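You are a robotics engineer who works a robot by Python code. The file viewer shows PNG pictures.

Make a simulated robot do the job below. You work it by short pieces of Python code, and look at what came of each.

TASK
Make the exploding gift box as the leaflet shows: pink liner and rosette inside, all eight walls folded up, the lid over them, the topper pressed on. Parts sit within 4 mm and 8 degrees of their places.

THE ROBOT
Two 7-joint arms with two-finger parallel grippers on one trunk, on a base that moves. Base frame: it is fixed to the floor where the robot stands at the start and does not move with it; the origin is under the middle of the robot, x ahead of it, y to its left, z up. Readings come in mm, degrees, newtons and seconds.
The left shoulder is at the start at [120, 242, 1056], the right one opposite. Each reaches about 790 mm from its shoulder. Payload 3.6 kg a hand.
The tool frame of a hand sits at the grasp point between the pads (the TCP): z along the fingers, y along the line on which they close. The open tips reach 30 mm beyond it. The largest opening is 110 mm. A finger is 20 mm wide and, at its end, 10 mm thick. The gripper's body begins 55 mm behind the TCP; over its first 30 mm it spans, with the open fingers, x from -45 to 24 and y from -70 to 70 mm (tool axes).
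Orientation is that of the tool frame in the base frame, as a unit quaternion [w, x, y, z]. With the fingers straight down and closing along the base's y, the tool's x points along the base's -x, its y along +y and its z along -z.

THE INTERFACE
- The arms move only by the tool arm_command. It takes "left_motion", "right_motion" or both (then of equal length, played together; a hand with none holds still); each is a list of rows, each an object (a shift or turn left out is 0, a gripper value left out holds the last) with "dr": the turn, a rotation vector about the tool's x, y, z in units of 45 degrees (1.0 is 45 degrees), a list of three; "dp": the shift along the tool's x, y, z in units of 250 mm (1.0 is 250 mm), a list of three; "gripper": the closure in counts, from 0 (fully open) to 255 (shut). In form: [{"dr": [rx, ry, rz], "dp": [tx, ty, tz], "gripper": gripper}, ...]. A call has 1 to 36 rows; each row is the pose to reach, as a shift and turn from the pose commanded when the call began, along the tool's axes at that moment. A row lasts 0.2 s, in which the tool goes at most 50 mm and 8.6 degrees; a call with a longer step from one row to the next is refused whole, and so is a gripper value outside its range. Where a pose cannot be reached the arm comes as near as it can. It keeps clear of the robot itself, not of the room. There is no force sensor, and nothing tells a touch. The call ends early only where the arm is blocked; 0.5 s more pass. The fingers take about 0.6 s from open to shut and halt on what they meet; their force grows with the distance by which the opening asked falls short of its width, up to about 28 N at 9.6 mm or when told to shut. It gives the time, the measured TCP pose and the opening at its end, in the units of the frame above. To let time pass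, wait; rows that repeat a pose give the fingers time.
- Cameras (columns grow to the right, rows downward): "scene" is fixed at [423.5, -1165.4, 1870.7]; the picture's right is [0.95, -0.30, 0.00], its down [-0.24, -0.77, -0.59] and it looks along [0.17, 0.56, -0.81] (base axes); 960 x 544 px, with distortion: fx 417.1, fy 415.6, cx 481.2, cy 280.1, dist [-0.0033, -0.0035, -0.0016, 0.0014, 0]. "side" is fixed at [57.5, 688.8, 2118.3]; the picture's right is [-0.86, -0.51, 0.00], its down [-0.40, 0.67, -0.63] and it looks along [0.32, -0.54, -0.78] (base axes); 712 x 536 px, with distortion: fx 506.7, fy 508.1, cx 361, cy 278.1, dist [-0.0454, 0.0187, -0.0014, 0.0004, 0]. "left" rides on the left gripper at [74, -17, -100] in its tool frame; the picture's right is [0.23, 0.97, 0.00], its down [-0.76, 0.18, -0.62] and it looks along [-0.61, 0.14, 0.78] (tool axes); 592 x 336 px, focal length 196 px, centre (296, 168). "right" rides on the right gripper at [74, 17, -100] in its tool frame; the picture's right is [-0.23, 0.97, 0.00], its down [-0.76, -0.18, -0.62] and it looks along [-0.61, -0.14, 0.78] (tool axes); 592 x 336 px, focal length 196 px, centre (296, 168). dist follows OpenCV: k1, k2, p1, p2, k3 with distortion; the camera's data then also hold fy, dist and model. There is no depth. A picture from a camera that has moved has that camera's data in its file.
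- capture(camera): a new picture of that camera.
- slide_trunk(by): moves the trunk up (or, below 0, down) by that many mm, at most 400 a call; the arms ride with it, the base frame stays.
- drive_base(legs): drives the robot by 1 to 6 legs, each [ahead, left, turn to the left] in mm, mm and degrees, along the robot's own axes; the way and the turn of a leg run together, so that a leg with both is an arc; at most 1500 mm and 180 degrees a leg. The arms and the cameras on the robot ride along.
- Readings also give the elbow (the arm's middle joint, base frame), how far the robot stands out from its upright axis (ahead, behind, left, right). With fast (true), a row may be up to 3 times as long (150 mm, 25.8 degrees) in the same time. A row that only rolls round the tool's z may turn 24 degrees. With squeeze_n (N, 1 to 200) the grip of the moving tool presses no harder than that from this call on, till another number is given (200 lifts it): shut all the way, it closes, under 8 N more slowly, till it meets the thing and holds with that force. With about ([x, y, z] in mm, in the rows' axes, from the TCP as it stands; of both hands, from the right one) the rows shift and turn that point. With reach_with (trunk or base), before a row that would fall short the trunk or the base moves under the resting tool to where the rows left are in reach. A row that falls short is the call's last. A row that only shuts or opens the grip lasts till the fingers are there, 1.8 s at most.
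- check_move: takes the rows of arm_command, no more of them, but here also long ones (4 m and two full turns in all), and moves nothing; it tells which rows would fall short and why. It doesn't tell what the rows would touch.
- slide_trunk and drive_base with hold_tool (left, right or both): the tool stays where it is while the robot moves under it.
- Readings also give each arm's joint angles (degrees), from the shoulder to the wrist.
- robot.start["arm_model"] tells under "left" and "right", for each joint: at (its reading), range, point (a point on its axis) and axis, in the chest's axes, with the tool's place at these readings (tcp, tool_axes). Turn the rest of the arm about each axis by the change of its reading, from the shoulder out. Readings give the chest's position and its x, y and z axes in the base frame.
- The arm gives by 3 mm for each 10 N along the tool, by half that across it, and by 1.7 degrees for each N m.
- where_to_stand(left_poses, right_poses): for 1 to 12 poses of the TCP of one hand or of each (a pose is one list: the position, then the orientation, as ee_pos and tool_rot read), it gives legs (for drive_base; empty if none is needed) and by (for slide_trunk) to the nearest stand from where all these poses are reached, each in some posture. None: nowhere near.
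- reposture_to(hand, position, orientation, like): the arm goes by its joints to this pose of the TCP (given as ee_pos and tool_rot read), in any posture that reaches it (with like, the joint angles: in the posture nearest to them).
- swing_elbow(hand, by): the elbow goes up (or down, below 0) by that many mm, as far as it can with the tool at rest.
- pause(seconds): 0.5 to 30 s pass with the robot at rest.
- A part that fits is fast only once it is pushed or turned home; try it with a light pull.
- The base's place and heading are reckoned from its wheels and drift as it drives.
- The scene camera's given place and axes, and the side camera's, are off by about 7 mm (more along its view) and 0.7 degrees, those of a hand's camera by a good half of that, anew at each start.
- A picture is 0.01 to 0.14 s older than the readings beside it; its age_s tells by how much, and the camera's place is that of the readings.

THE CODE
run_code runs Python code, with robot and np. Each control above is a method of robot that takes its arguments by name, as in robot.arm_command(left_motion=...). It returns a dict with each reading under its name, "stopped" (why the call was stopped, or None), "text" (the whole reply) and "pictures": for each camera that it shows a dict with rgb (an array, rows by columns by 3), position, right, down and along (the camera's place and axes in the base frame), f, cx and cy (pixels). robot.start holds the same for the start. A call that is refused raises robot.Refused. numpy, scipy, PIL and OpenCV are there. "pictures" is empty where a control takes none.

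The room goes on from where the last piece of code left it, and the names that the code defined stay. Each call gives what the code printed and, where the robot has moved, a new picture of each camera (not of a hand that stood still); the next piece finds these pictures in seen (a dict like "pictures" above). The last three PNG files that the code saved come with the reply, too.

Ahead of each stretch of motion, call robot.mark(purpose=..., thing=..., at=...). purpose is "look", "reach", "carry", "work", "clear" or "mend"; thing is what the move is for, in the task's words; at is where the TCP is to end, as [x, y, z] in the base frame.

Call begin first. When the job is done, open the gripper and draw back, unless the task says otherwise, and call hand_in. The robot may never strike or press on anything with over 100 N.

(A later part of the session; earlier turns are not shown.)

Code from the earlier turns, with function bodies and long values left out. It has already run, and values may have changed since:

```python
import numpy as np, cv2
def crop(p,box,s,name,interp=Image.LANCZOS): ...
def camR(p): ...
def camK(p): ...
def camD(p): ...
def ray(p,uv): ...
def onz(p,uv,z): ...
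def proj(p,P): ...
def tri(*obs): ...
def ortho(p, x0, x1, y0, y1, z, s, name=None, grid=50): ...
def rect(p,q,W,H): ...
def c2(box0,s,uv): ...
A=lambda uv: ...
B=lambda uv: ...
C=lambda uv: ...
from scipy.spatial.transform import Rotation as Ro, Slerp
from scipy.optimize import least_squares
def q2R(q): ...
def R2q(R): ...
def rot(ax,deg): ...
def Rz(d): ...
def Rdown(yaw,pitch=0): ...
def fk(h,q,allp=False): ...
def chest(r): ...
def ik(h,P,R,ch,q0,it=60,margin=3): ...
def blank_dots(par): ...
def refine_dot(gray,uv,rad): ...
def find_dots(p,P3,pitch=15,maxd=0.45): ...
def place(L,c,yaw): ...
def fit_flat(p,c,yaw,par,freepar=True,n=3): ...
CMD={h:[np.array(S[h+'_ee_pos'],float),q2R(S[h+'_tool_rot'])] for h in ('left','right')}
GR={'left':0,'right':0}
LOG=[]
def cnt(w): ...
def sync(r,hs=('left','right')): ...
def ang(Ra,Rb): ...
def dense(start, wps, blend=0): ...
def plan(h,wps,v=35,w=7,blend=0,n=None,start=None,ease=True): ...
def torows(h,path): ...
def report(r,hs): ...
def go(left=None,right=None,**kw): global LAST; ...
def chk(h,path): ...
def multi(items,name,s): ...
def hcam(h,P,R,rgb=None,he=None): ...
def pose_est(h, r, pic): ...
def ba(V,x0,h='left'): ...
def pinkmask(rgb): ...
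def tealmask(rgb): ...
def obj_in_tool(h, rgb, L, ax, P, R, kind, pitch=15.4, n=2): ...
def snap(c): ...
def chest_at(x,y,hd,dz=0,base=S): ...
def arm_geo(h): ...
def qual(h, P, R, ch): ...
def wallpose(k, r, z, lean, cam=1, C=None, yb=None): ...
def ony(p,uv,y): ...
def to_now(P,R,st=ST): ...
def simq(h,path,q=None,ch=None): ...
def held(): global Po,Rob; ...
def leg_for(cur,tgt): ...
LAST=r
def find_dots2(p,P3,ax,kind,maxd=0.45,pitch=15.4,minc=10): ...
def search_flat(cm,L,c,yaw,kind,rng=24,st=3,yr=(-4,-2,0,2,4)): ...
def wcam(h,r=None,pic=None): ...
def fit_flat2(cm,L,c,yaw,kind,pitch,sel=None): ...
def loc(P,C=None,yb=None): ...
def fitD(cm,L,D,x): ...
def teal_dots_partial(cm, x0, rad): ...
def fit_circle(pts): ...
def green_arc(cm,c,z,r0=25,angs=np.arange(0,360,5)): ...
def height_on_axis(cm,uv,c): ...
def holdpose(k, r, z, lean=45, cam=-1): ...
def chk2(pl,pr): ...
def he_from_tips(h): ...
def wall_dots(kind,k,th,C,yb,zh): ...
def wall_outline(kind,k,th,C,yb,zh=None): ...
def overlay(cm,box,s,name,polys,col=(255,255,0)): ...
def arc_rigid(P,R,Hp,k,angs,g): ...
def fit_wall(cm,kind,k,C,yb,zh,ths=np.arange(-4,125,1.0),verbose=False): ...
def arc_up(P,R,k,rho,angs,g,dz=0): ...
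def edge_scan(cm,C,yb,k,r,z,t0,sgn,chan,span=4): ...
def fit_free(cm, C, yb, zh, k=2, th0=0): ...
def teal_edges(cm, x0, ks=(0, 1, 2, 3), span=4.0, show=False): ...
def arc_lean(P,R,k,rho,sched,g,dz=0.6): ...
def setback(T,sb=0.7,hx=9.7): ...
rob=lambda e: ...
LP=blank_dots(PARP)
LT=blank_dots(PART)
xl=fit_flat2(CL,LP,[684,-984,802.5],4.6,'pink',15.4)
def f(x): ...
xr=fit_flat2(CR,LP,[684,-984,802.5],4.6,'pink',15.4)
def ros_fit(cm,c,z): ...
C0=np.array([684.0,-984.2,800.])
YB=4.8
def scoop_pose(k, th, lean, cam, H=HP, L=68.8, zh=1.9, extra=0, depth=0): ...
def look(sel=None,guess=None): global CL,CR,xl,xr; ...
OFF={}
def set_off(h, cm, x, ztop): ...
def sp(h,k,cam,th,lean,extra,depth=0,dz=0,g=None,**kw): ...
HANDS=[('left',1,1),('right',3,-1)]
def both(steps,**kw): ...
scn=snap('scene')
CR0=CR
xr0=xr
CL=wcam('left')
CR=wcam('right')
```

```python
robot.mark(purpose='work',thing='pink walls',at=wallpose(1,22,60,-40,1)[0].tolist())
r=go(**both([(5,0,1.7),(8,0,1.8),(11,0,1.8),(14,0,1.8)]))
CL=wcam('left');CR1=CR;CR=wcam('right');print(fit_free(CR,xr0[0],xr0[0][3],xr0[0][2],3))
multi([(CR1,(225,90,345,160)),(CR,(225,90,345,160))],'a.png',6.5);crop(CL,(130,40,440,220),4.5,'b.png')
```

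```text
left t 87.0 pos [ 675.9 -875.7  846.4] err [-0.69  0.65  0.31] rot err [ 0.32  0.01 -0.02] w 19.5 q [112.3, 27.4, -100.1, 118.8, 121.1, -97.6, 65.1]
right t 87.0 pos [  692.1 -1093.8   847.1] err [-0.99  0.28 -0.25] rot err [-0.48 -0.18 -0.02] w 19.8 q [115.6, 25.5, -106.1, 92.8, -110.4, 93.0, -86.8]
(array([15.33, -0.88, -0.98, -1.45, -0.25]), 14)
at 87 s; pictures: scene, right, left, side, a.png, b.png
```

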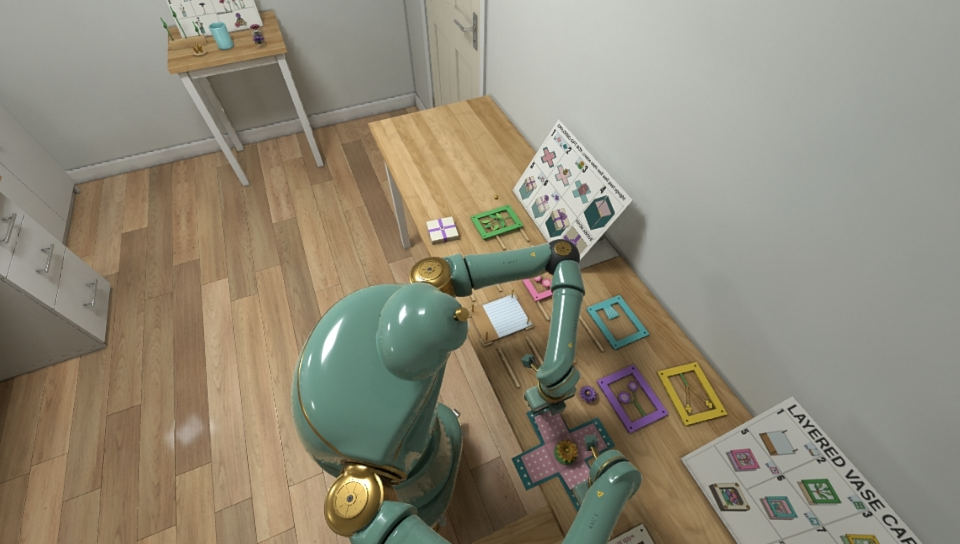

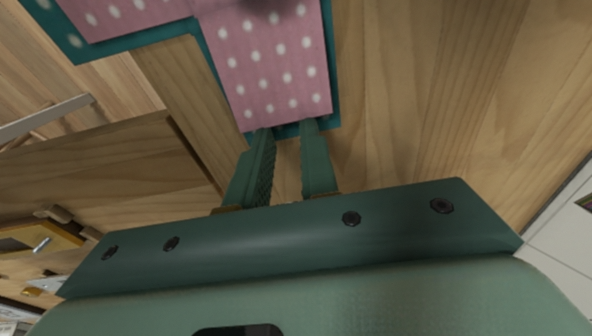

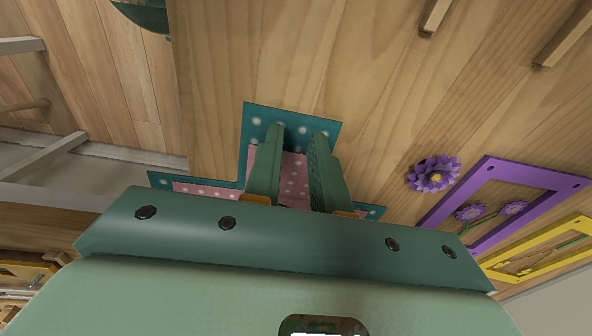

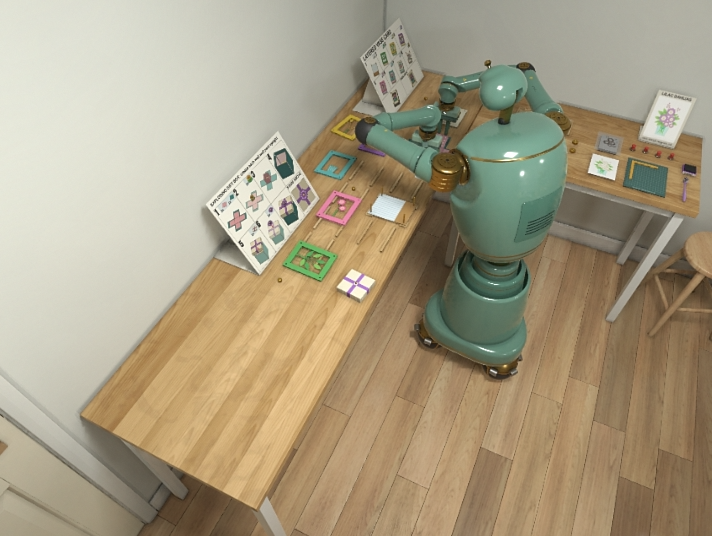

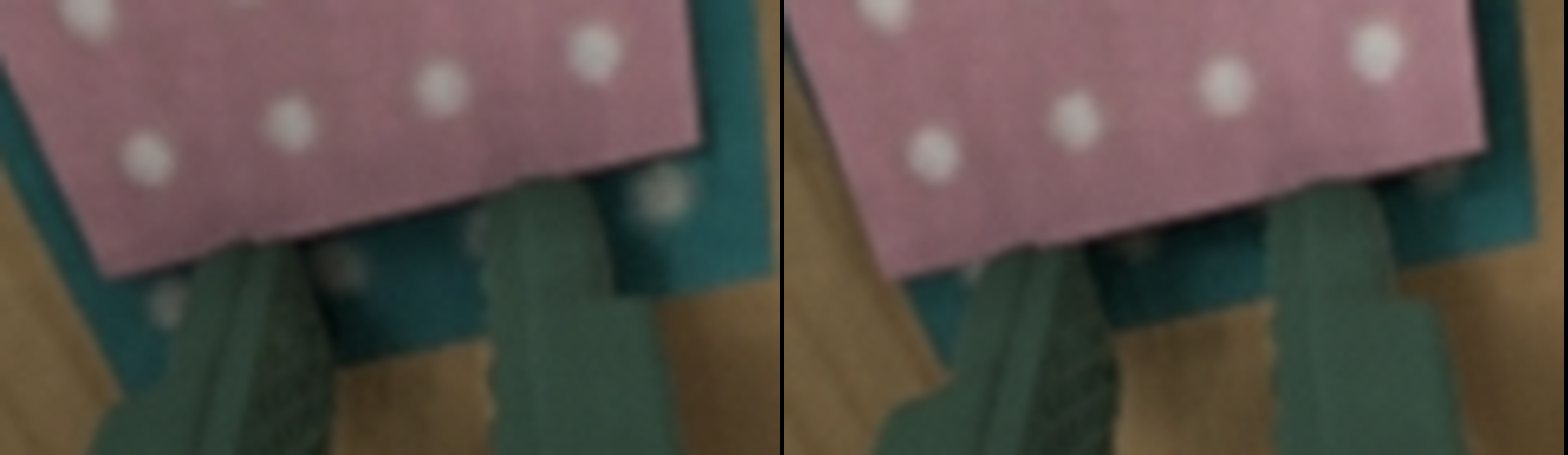

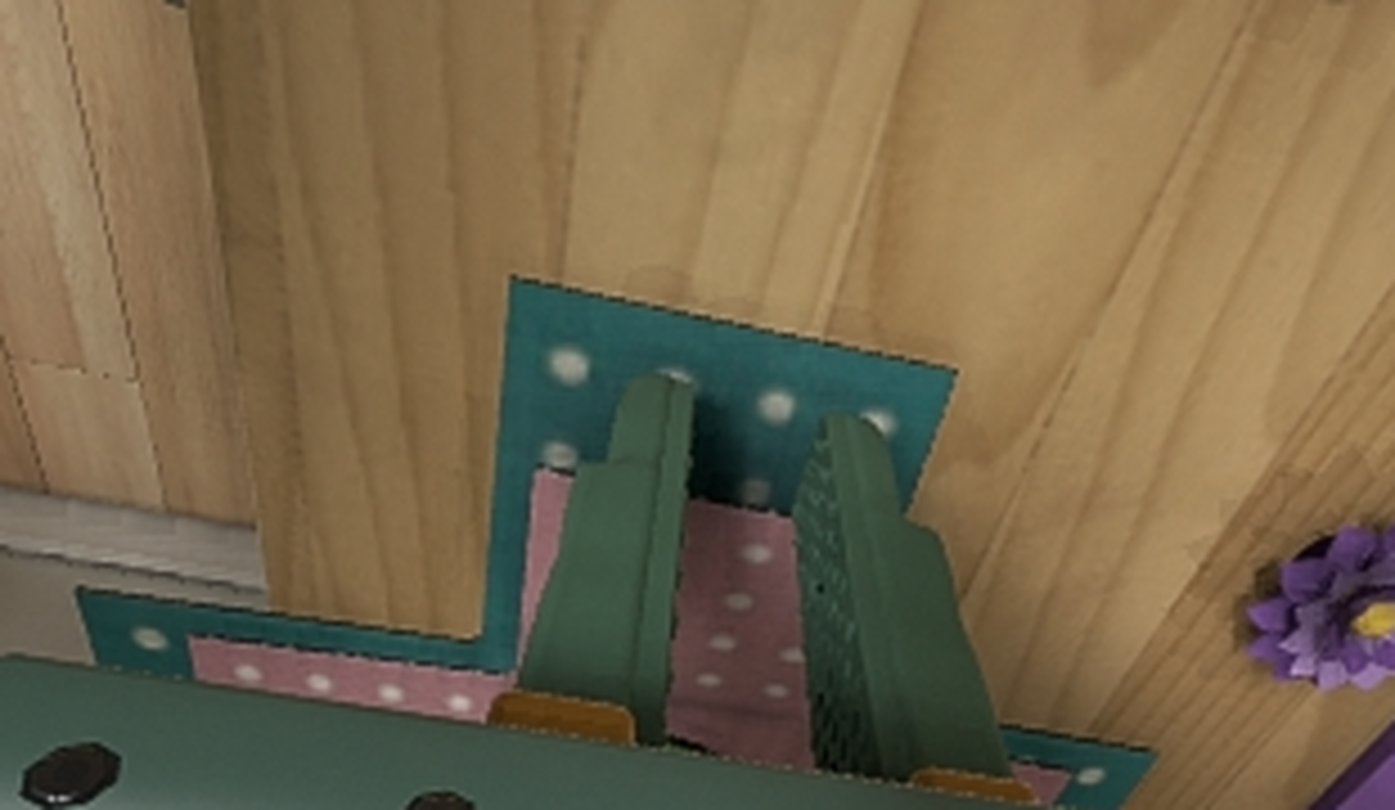

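```python
def sweep_step(th,th0=14,slope=0.42,sig=None,pre=2.0):
    a=max(0,slope*(th-th0));s=np.interp(th,[25,45,60,75,90,110,125],[0,2.5,6,9,12,15,16]) if sig is None else sig
    pre=pre*np.interp(th,[35,60],[1,0])
    return (th,a,pre,s) if th+a<90 else (th,a,s,0)
r=go(**both([sweep_step(t) for t in (18,23,28,34,41,48,55)]))
CL=wcam('left');CR=wcam('right');print(fit_wall(CR,'pink',3,xr0[0],xr0[0][3],802.55),fit_wall(CR,'pink',1,xr0[0],xr0[0][3],802.55))
crop(CR,(110,0,460,220),4,'a.png');crop(CL,(130,40,440,220),4.5,'b.png');crop(snap('scene'),(500,380,640,520),6,'c.png')
```

```text
left t 89.6 pos [ 679.7 -893.5  878.5] err [1.56 1.2  1.19] rot err [-0.03 -0.09  0.05] w 19.5 q [109.2, 34.7, -92.2, 126.6, 106.9, -88.4, 63.9]
right t 89.6 pos [  691.7 -1075.    878.8] err [0.15 0.73 0.23] rot err [-0.11 -0.22 -0.16] w 19.8 q [112.2, 29.3, -97.7, 89.1, -97.1, 93.6, -95.4]
(np.float64(55.6), 15, 0.3) (np.float64(-4.0), 0, None)
at 90 s; pictures: scene, right, left, side, a.png, b.png, c.png
```

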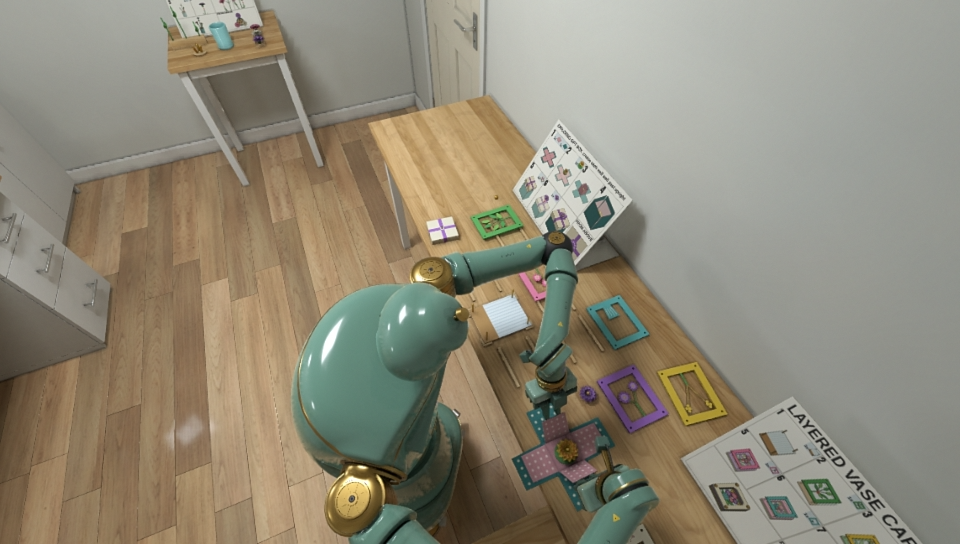

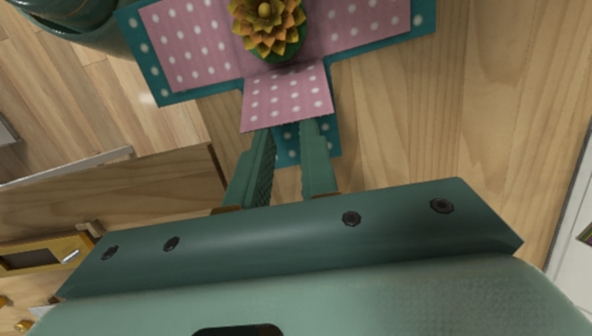

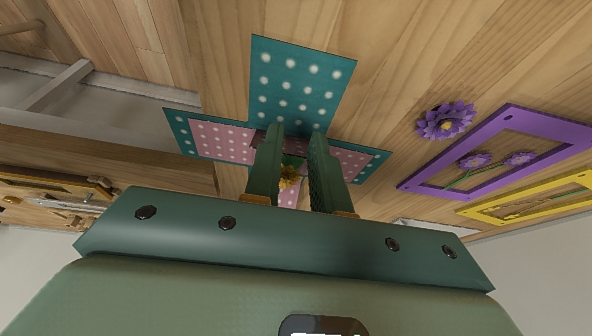

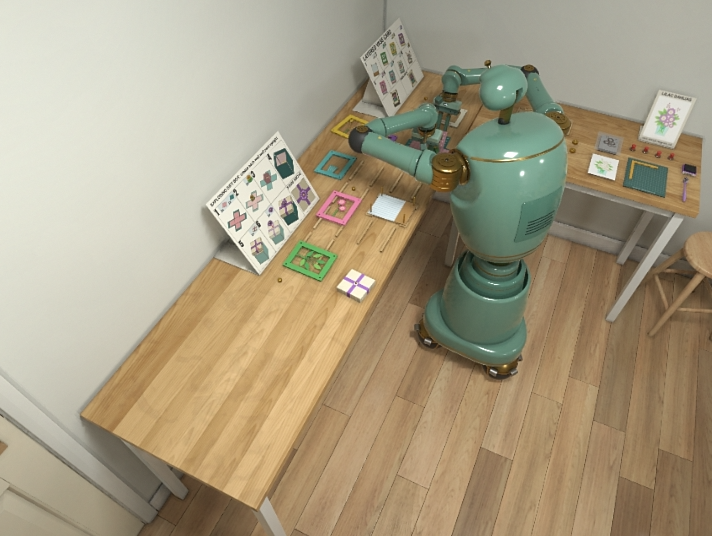

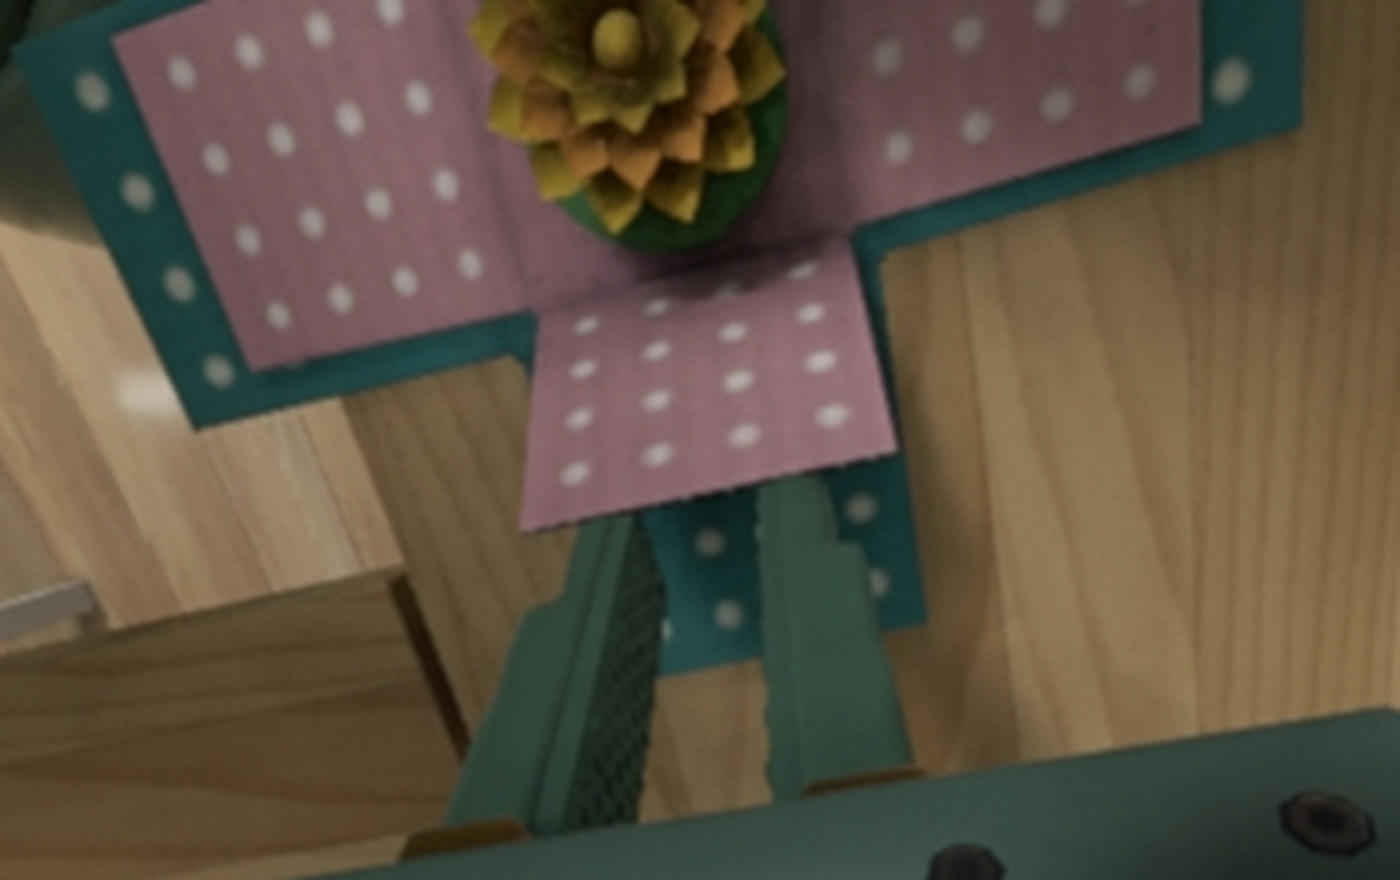

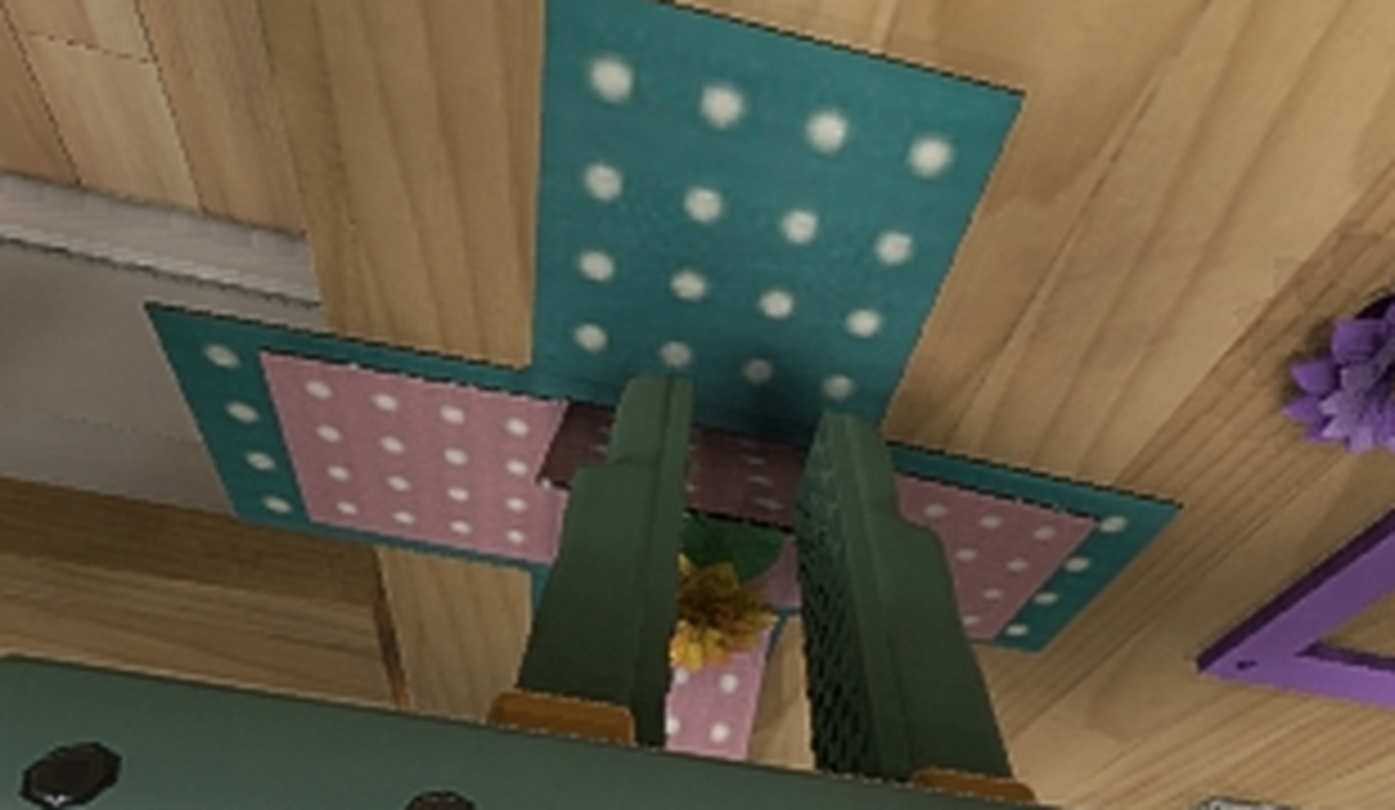

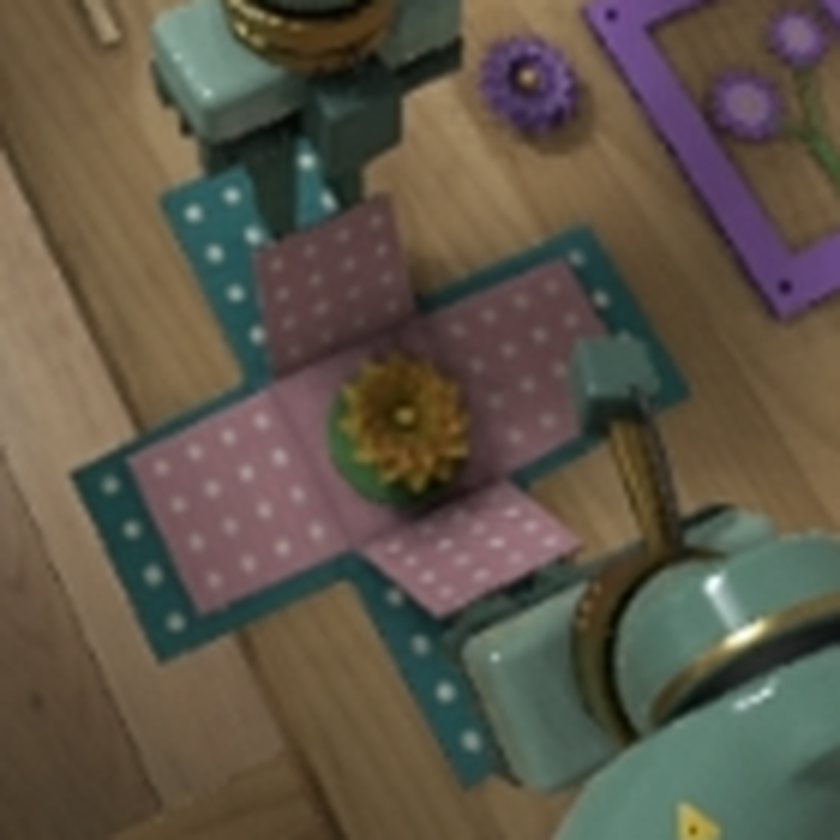

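```python
r=go(**both([sweep_step(t) for t in (62,70,78,86,93,99,103)]))
CL=wcam('left');CR=wcam('right')
SEL02=list(range(16))+list(range(32,48))
def state(cm,sel=SEL02):
    x=fit_flat2(cm,LP,[685,-984.8,802.5],4.9,'pink',15.4,sel=sel);t=teal_edges(cm,np.r_[x[0][:2],801.3,5.5]);print('pink',x,'teal',t);return x,t
xr,tr_=state(CR);xl,tl_=state(CL)
overlay(CR,(110,0,460,220),4,'a.png',[wall_outline('pink',k,103,xr[0],xr[0][3],xr[0][2]-.6) for k in (1,3)]);overlay(CL,(130,0,440,220),4,'b.png',[wall_outline('pink',k,103,xl[0],xl[0][3],xl[0][2]-.6) for k in (1,3)]);crop(snap('scene'),(500,380,640,520),6,'c.png')
```

```text
left t 91.5 pos [ 682.3 -931.4  875.4] err [0.63 5.42 3.41] rot err [ 0.48  0.02 -0.01] w 19.8 q [96.3, 38.1, -86.0, 129.8, 80.5, -75.1, 61.4]
right t 91.5 pos [  688.9 -1039.6   872.6] err [ 0.89 -6.   -0.65] rot err [-0.58 -0.12 -0.47] w 19.8 q [103.0, 30.8, -90.9, 86.1, -83.7, 89.4, -100.7]
pink (array([ 685.03, -983.76,  799.57,    5.11]), 5, 1.607) teal (array([ 684.95, -984.64,  801.3 ,    5.58]), 20, np.float64(-0.63), 0.09)
Traceback (most recent call last):
  File "code56", line 6, in state
    x=fit_flat2(cm,LP,[685,-984.8,802.5],4.9,'pink',15.4,sel=sel);t=teal_edges(cm,np.r_[x[0][:2],801.3,5.5]);print('pink',x,'teal',t);return x,t
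  File "code25", line 41, in fit_flat2
    s=least_squares(lambda x:np.r_[(proj(cm,place(L[idx],x[:3],x[3]))-U).ravel(),0.02*(x[2]-c[2])],x,loss='cauchy',f_scale=.25);x=s.x
  File "code25", line 41, in <lambda>
    s=least_squares(lambda x:np.r_[(proj(cm,place(L[idx],x[:3],x[3]))-U).ravel(),0.02*(x[2]-c[2])],x,loss='cauchy',f_scale=.25);x=s.x
                                    ~~~~^^^^^^^^^^^^^^^^^^^^^^^^^^^^^
  File "code2", line 15, in proj
    uv,_=cv2.projectPoints(c,np.zeros(3),np.zeros(3),camK(p),camD(p)); return uv[:,0]
                                                                              ~~^^^^^
TypeError: 'NoneType' object is not subscriptable
at 91 s; pictures: scene, right, left, side
```

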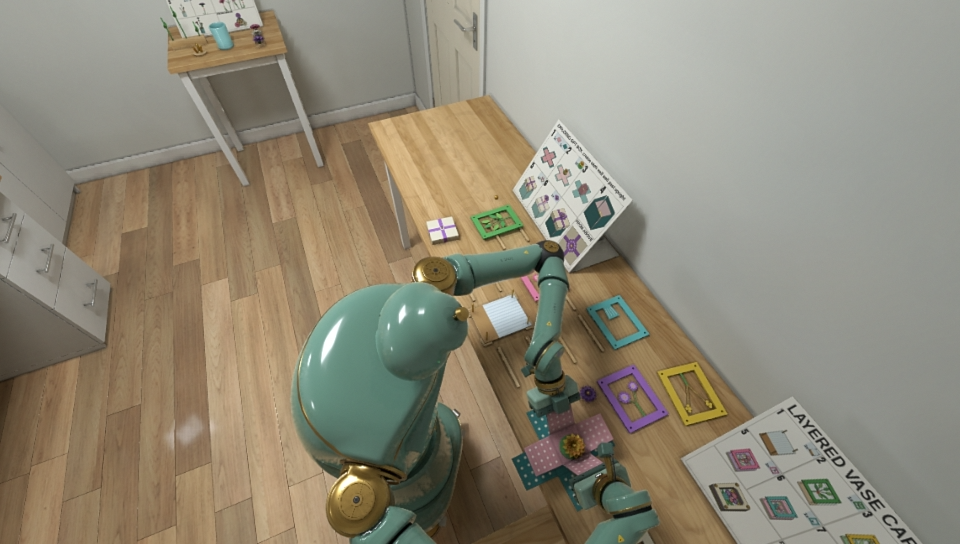

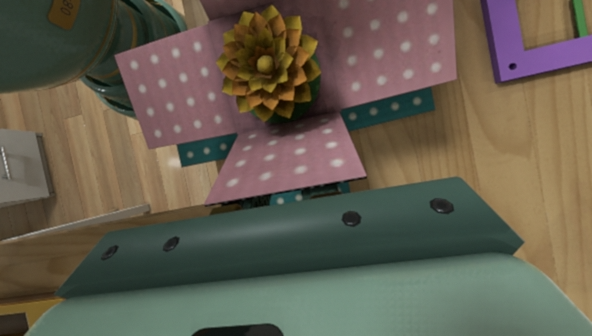

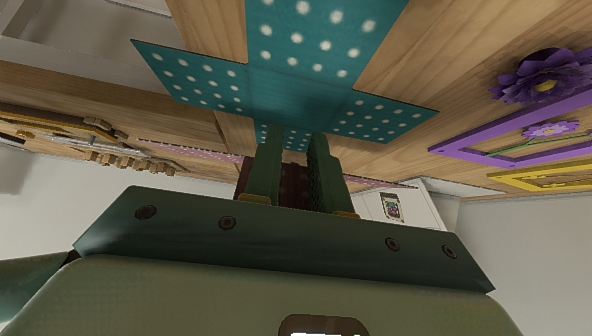

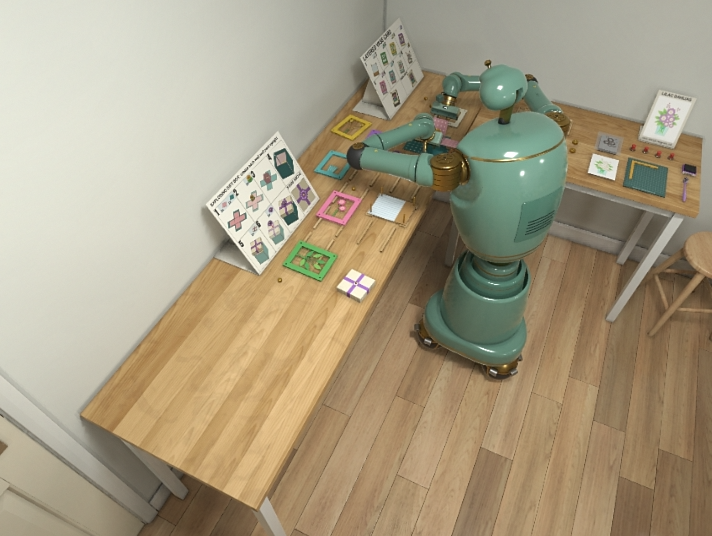

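```python
print(LAST['text'])
for h,cm in (('left',CL),('right',CR)):
    print(h,'tip centre',loc(cm['tcp']+cm['R'][:,2]*30),'edges',[loc(cm['tcp']+cm['R']@[s*9.7,0,30]) for s in (-1,1)])
crop(CR,(100,0,470,220),4,'a.png');crop(CL,(120,90,440,230),4.5,'b.png')
multi([(snap('scene'),(500,380,650,520)),(snap('side'),(380,90,480,180))],'c.png',6)
```

```text
time: 91.5
left_ee_pos: [682.3, -931.4, 875.4]
left_tool_rot: [0.233, 0.642, 0.698, -0.214]
left_width: 19.8
left_joint angles: [96.3, 38.1, -86.0, 129.8, 80.5, -75.1, 61.4]
left_elbow: [797.2, -558.1, 1014.4]
right_ee_pos: [688.9, -1039.6, 872.6]
right_tool_rot: [-0.231, 0.645, 0.696, 0.215]
right_width: 19.8
right_joint angles: [103.0, 30.8, -90.9, 86.1, -83.7, 89.4, -100.7]
right_elbow: [423.2, -1249.2, 1040.7]
left joints allow a turn about the tool's z of: [290.0, -110.0]
right joints allow a turn about the tool's z of: [300.0, -70.0]
trunk travel left (down, up): [-175.0, 588.0]
robot x, y, heading: [262.2, -722.1, -29.8]
stands out: [643.0, 308.0, 474.0, 442.0]
chest position: [350.9, -773.9, 1062.9]
chest axes: [[0.8333, -0.476, -0.2811], [0.496, 0.8683, -0.0001], [0.2441, -0.1394, 0.9597]]
left tip centre [ 3.2  34.06 50.7 ] edges [array([ 3.2 , 26.31, 56.53]), array([ 3.21, 41.81, 44.87])]
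right tip centre [  0.58 -38.23  49.17] edges [array([  0.53, -46.  ,  43.36]), array([  0.63, -30.46,  54.98])]
at 91 s; pictures: a.png, b.png, c.png
```

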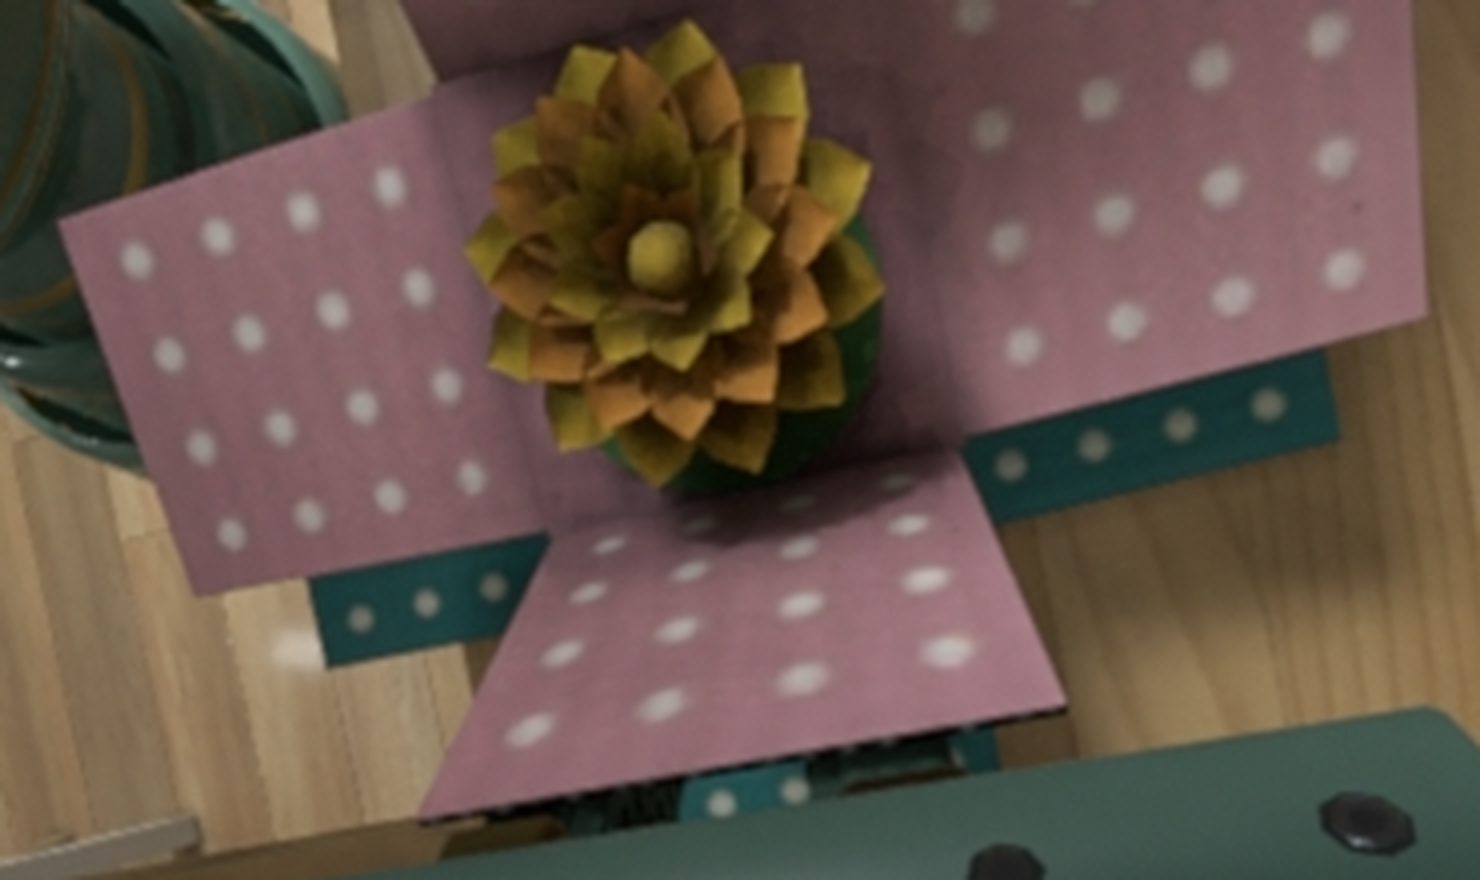

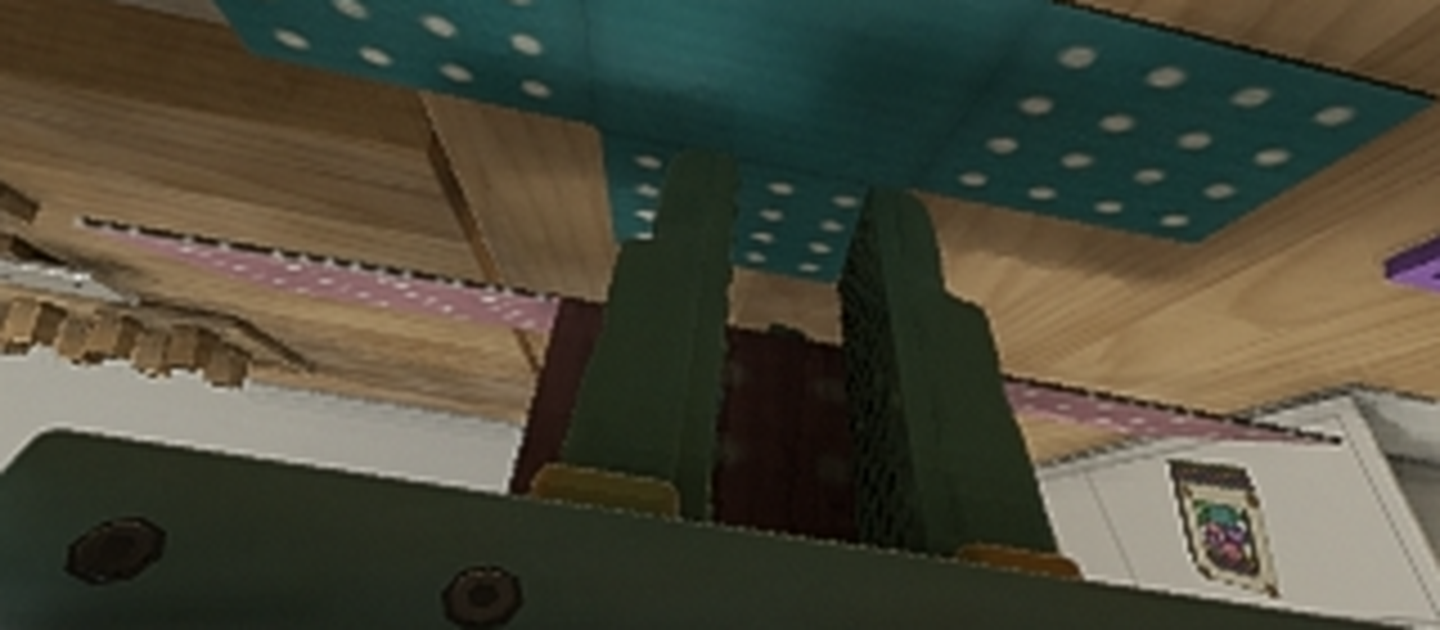

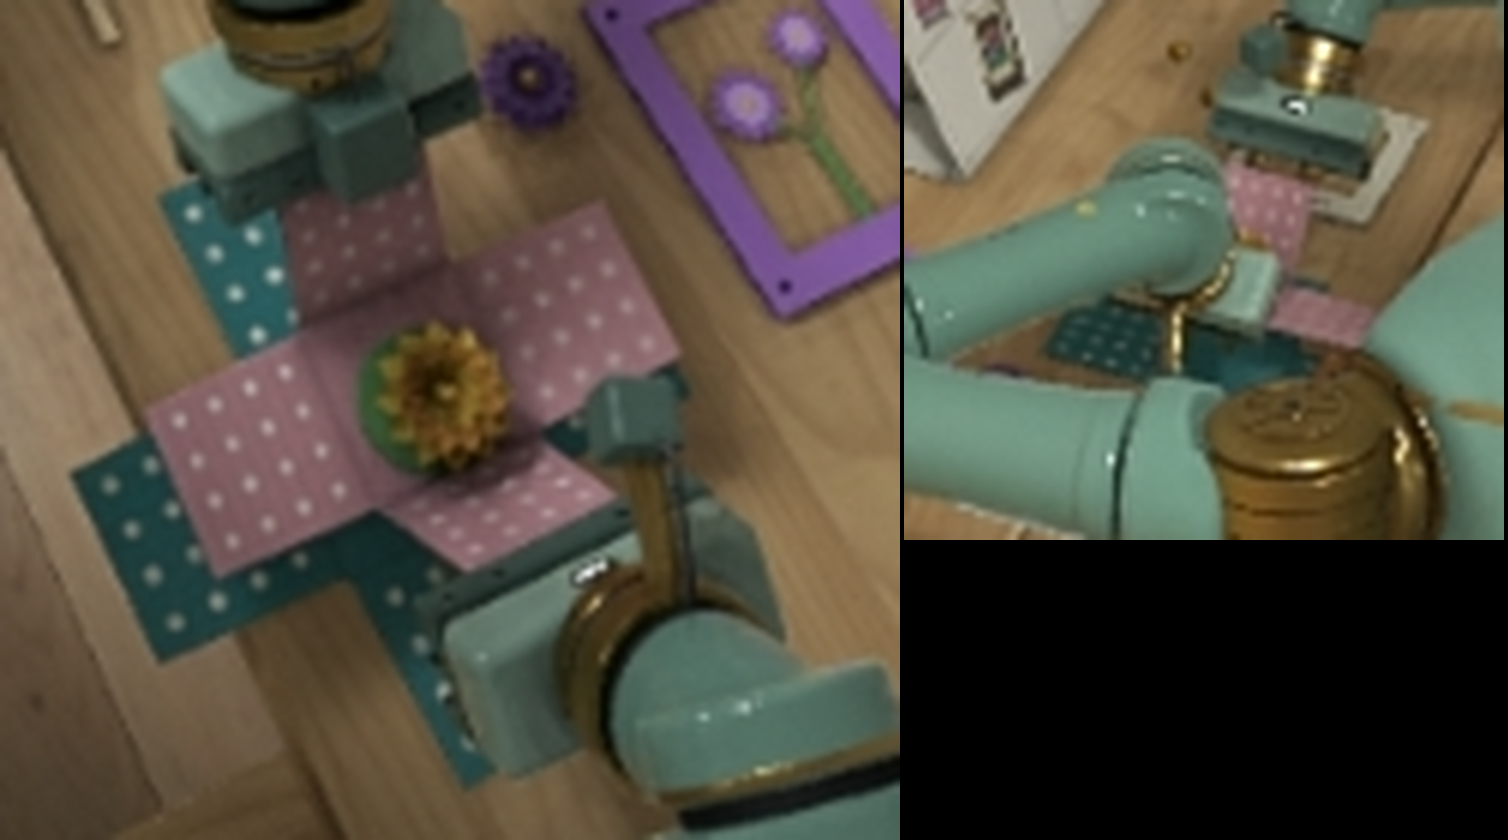

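```python
def liner_model(x,ths):
    # x: centre(3), rotvec deg(2 tilt), yaw ; returns dots and axes of all four walls
    Rm=Ro.from_rotvec(np.radians([x[3],x[4],0])).as_matrix()@Rz(x[5]);Ps=[];As=[]
    for k in range(4):
        p,a=wall_dots('pink',k,ths[k],[0,0],0,0);Ps.append(p);As.append(a)
    return np.vstack(Ps)@Rm.T+x[:3],np.vstack(As)@Rm.T
man={'near':[(388,186),(302,211),(217,236),(137,260),(471,477),(231,534)],'far':[(1023,345),(1344,270),(1008,241),(1327,36)],'w3':[(610,545),(908,523),(530,730),(946,651),(562,653),(926,579)]}
ids=[32+0,32+4,32+8,32+12,32+3,32+15,0,12,1,14,48+4,48+7,48+12,48+15,48+8,48+11]
U=np.array([c2((100,0),4,u) for k in man for u in man[k]])
f=lambda x:(proj(CR,liner_model(x[:6],[0,60,0,x[6]])[0][ids])-U).ravel()
s=least_squares(f,[685,-984,860,0,0,5,60],loss='soft_l1');print(s.x,np.abs(s.fun).round(1));xa=s.x
Ps,As=liner_model(xa[:6],[0,60,0,xa[6]]);D=find_dots2(CR,Ps,As,'pink');idx=list(D);U=np.array([D[i] for i in idx])
s=least_squares(lambda x:(proj(CR,liner_model(x[:6],[x[7],60,x[7],x[6]])[0][idx])-U).ravel(),np.r_[xa,0],loss='cauchy',f_scale=.3);print(s.x,len(idx),np.median(abs(s.fun)),loc(s.x[:3]));xa=s.x
print('wall1 edge point',[ (th,np.round(proj(CR,(wall_outline('pink',1,th,[0,0],0,-.6)[2:4]@Rz(xa[5]).T+xa[:3])),1).tolist()) for th in (50,60,70)])
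print(fit_flat2(CL,LT,[684.9,-984.6,801.3],5.5,'teal',18.6))
o=height_on_axis(CR,c2((100,0),4,(659,256)),[0,0]);print(loc(onz(CR,c2((100,0),4,(659,256)),xa[2]+29.5),xa[:3],xa[5]))
```

```text
[ 687.14 -981.9   865.66   10.53    0.98    4.83   67.01] [ 0.   0.3  0.1  0.1  0.2  0.1  0.   0.1  0.4  0.   0.9  0.   0.   0.2  0.6  0.   0.   0.3  0.   0.   5.9 11.6  0.2  0.1  0.2  0.1  0.6  0.   0.1  0.2  0.
  0.2]
[ 687.1  -981.8   865.23    9.91    1.05    4.87   66.34    0.7 ] 39 0.10358156449993317 [ 3.29  2.13 65.23]
wall1 edge point [(50, [[120.0, -188.2], [217.8, 25.9]]), (60, [[105.3, -194.3], [217.8, 25.9]]), (70, [[95.0, -187.8], [217.8, 25.9]])]
(array([ 684.59, -984.71,  801.93,    5.7 ]), 44, 0.093)
[ -0.8  -12.61  29.5 ]
at 91 s; pictures: none, as the robot has not moved
```

```python
robot.mark(purpose='mend',thing='pink liner',at=[682,-928,833])
Pl_,Rl_=CMD['left'];Pr_,Rr_=CMD['right'];W=Rz(YB)
pl=plan('left',[(Pl_+W@[0,2,-8],Rl_,None),(Pl_+W@[0,5,-37.5],Rl_,None)],n=6)
pr=plan('right',[(Pr_+W@[0,-2,-7],Rr_,None),(Pr_+W@[0,-4,-36.5],Rr_,None)],n=6)
r=go(left=pl,right=pr)
CL=wcam('left');CR=wcam('right')
for h,cm in (('left',CL),('right',CR)): print(h,'edges',[loc(cm['tcp']+cm['R']@[s*9.7,0,30]) for s in (-1,1)])
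crop(CR,(100,0,470,220),4,'a.png');crop(CL,(120,90,440,230),4.5,'b.png')
```

```text
left t 93.0 pos [ 681.8 -929.6  834.9] err [0.55 2.24 0.41] rot err [ 0.15 -0.02 -0.08] w 19.8 q [90.4, 38.4, -88.0, 129.1, 72.5, -72.7, 60.4]
right t 93.0 pos [  687.9 -1038.5   836.1] err [-0.45 -0.91 -0.65] rot err [ 0.11 -0.02 -0.19] w 19.8 q [99.1, 30.4, -91.8, 84.9, -84.5, 86.6, -102.2]
left edges [array([ 2.07, 28.02, 17.7 ]), array([ 2.1 , 43.45,  5.95])]
right edges [array([ -0.65, -44.43,   6.75]), array([ -0.61, -29.03,  18.55])]
at 93 s; pictures: scene, right, left, side, a.png, b.png
```

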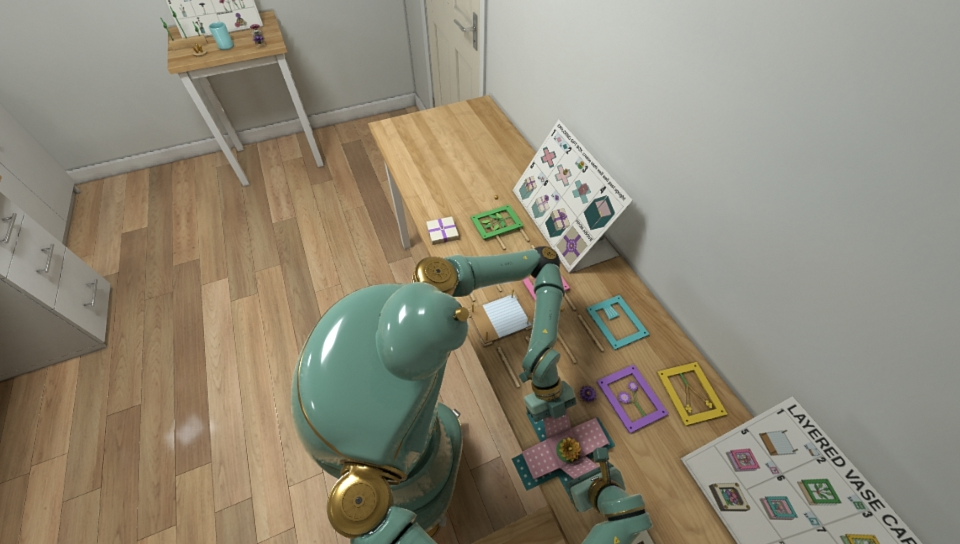

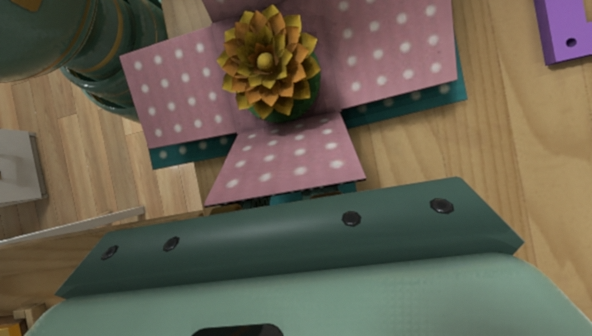

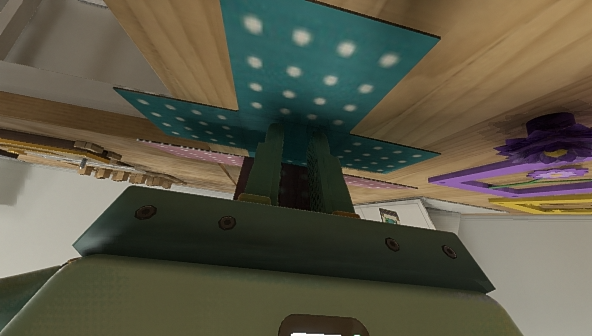

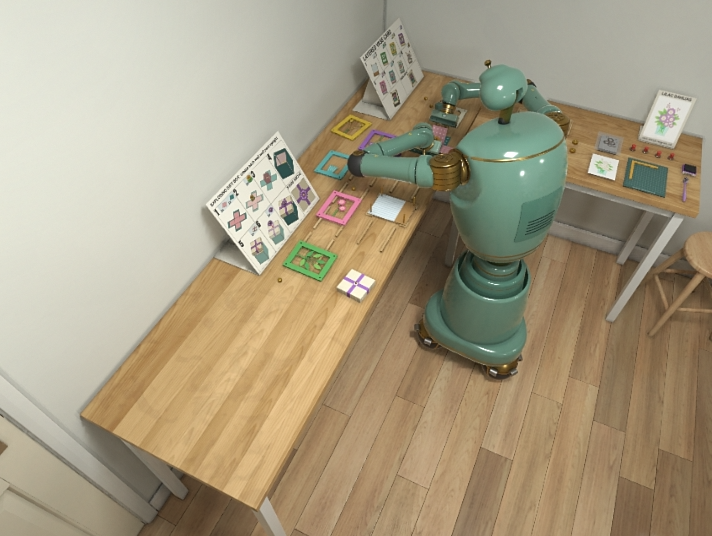

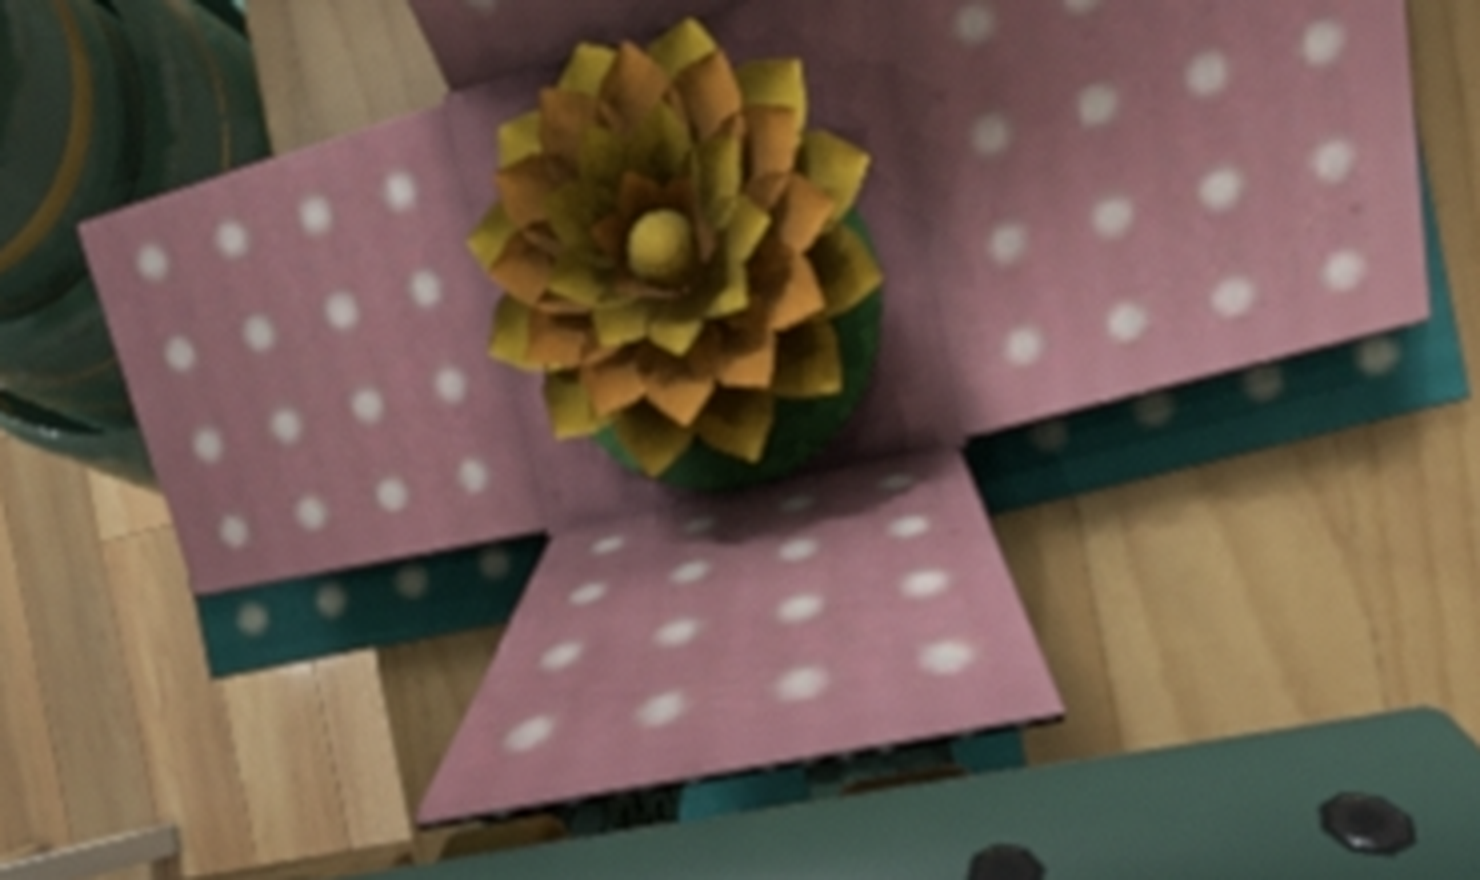

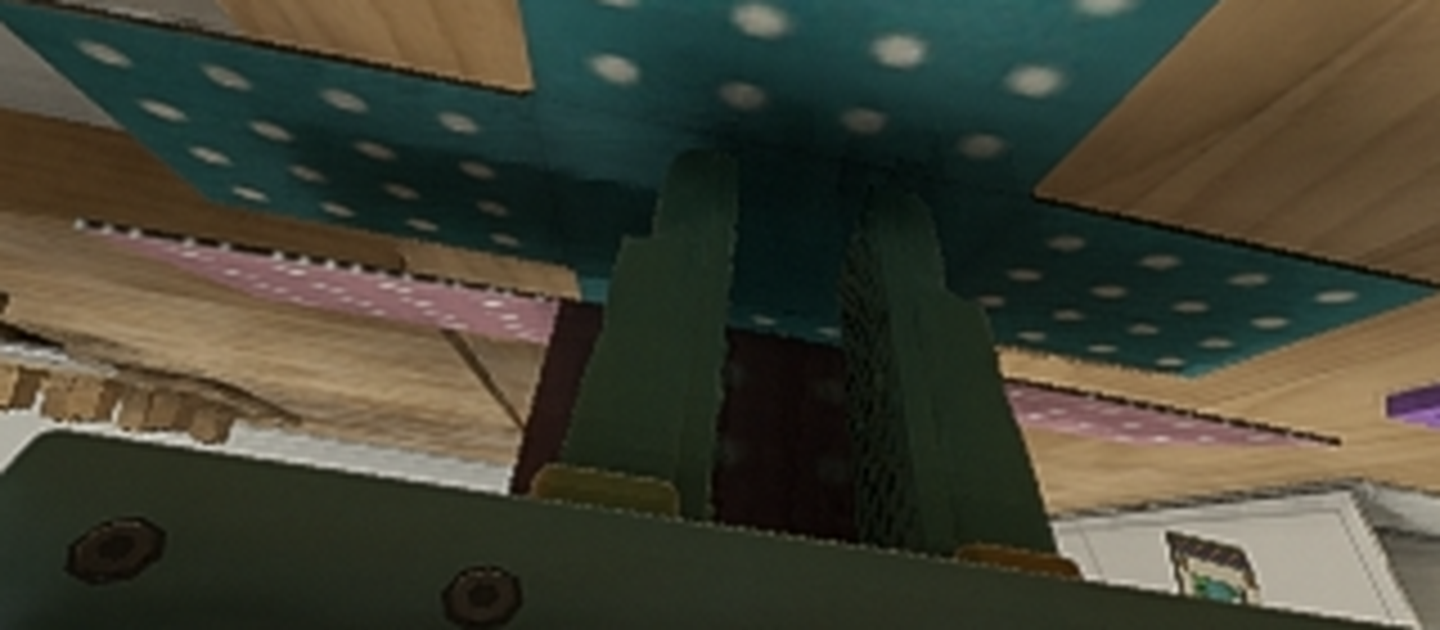

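```python
Pl_,Rl_=CMD['left'];Pr_,Rr_=CMD['right']
dl=[3,6,9,12,15,19,23,27,31,36];dr=[0,1,2,5,9,13,18,23,28,34]
r=go(left=[(Pl_+W@[0,a,0],Rl_,GR['left']) for a in dl],right=[(Pr_+W@[0,-a,0],Rr_,GR['right']) for a in dr])
CL=wcam('left');CR=wcam('right')
crop(CR,(100,0,470,220),4,'a.png');crop(CL,(120,40,440,230),4.5,'b.png');crop(snap('scene'),(500,380,640,520),6,'c.png')
```

```text
left t 95.4 pos [ 680.1 -896.   836.1] err [ 1.86 -0.04  1.61] rot err [ 0.31 -0.02 -0.08] w 19.7 q [89.5, 44.6, -88.0, 135.0, 71.8, -72.4, 60.1]
right t 95.4 pos [  691.3 -1069.2   835.7] err [ 0.11  2.27 -1.05] rot err [0.28 0.07 0.1 ] w 19.8 q [99.7, 31.4, -92.4, 80.1, -83.8, 90.4, -109.2]
at 95 s; pictures: scene, right, left, side, a.png, b.png, c.png
```

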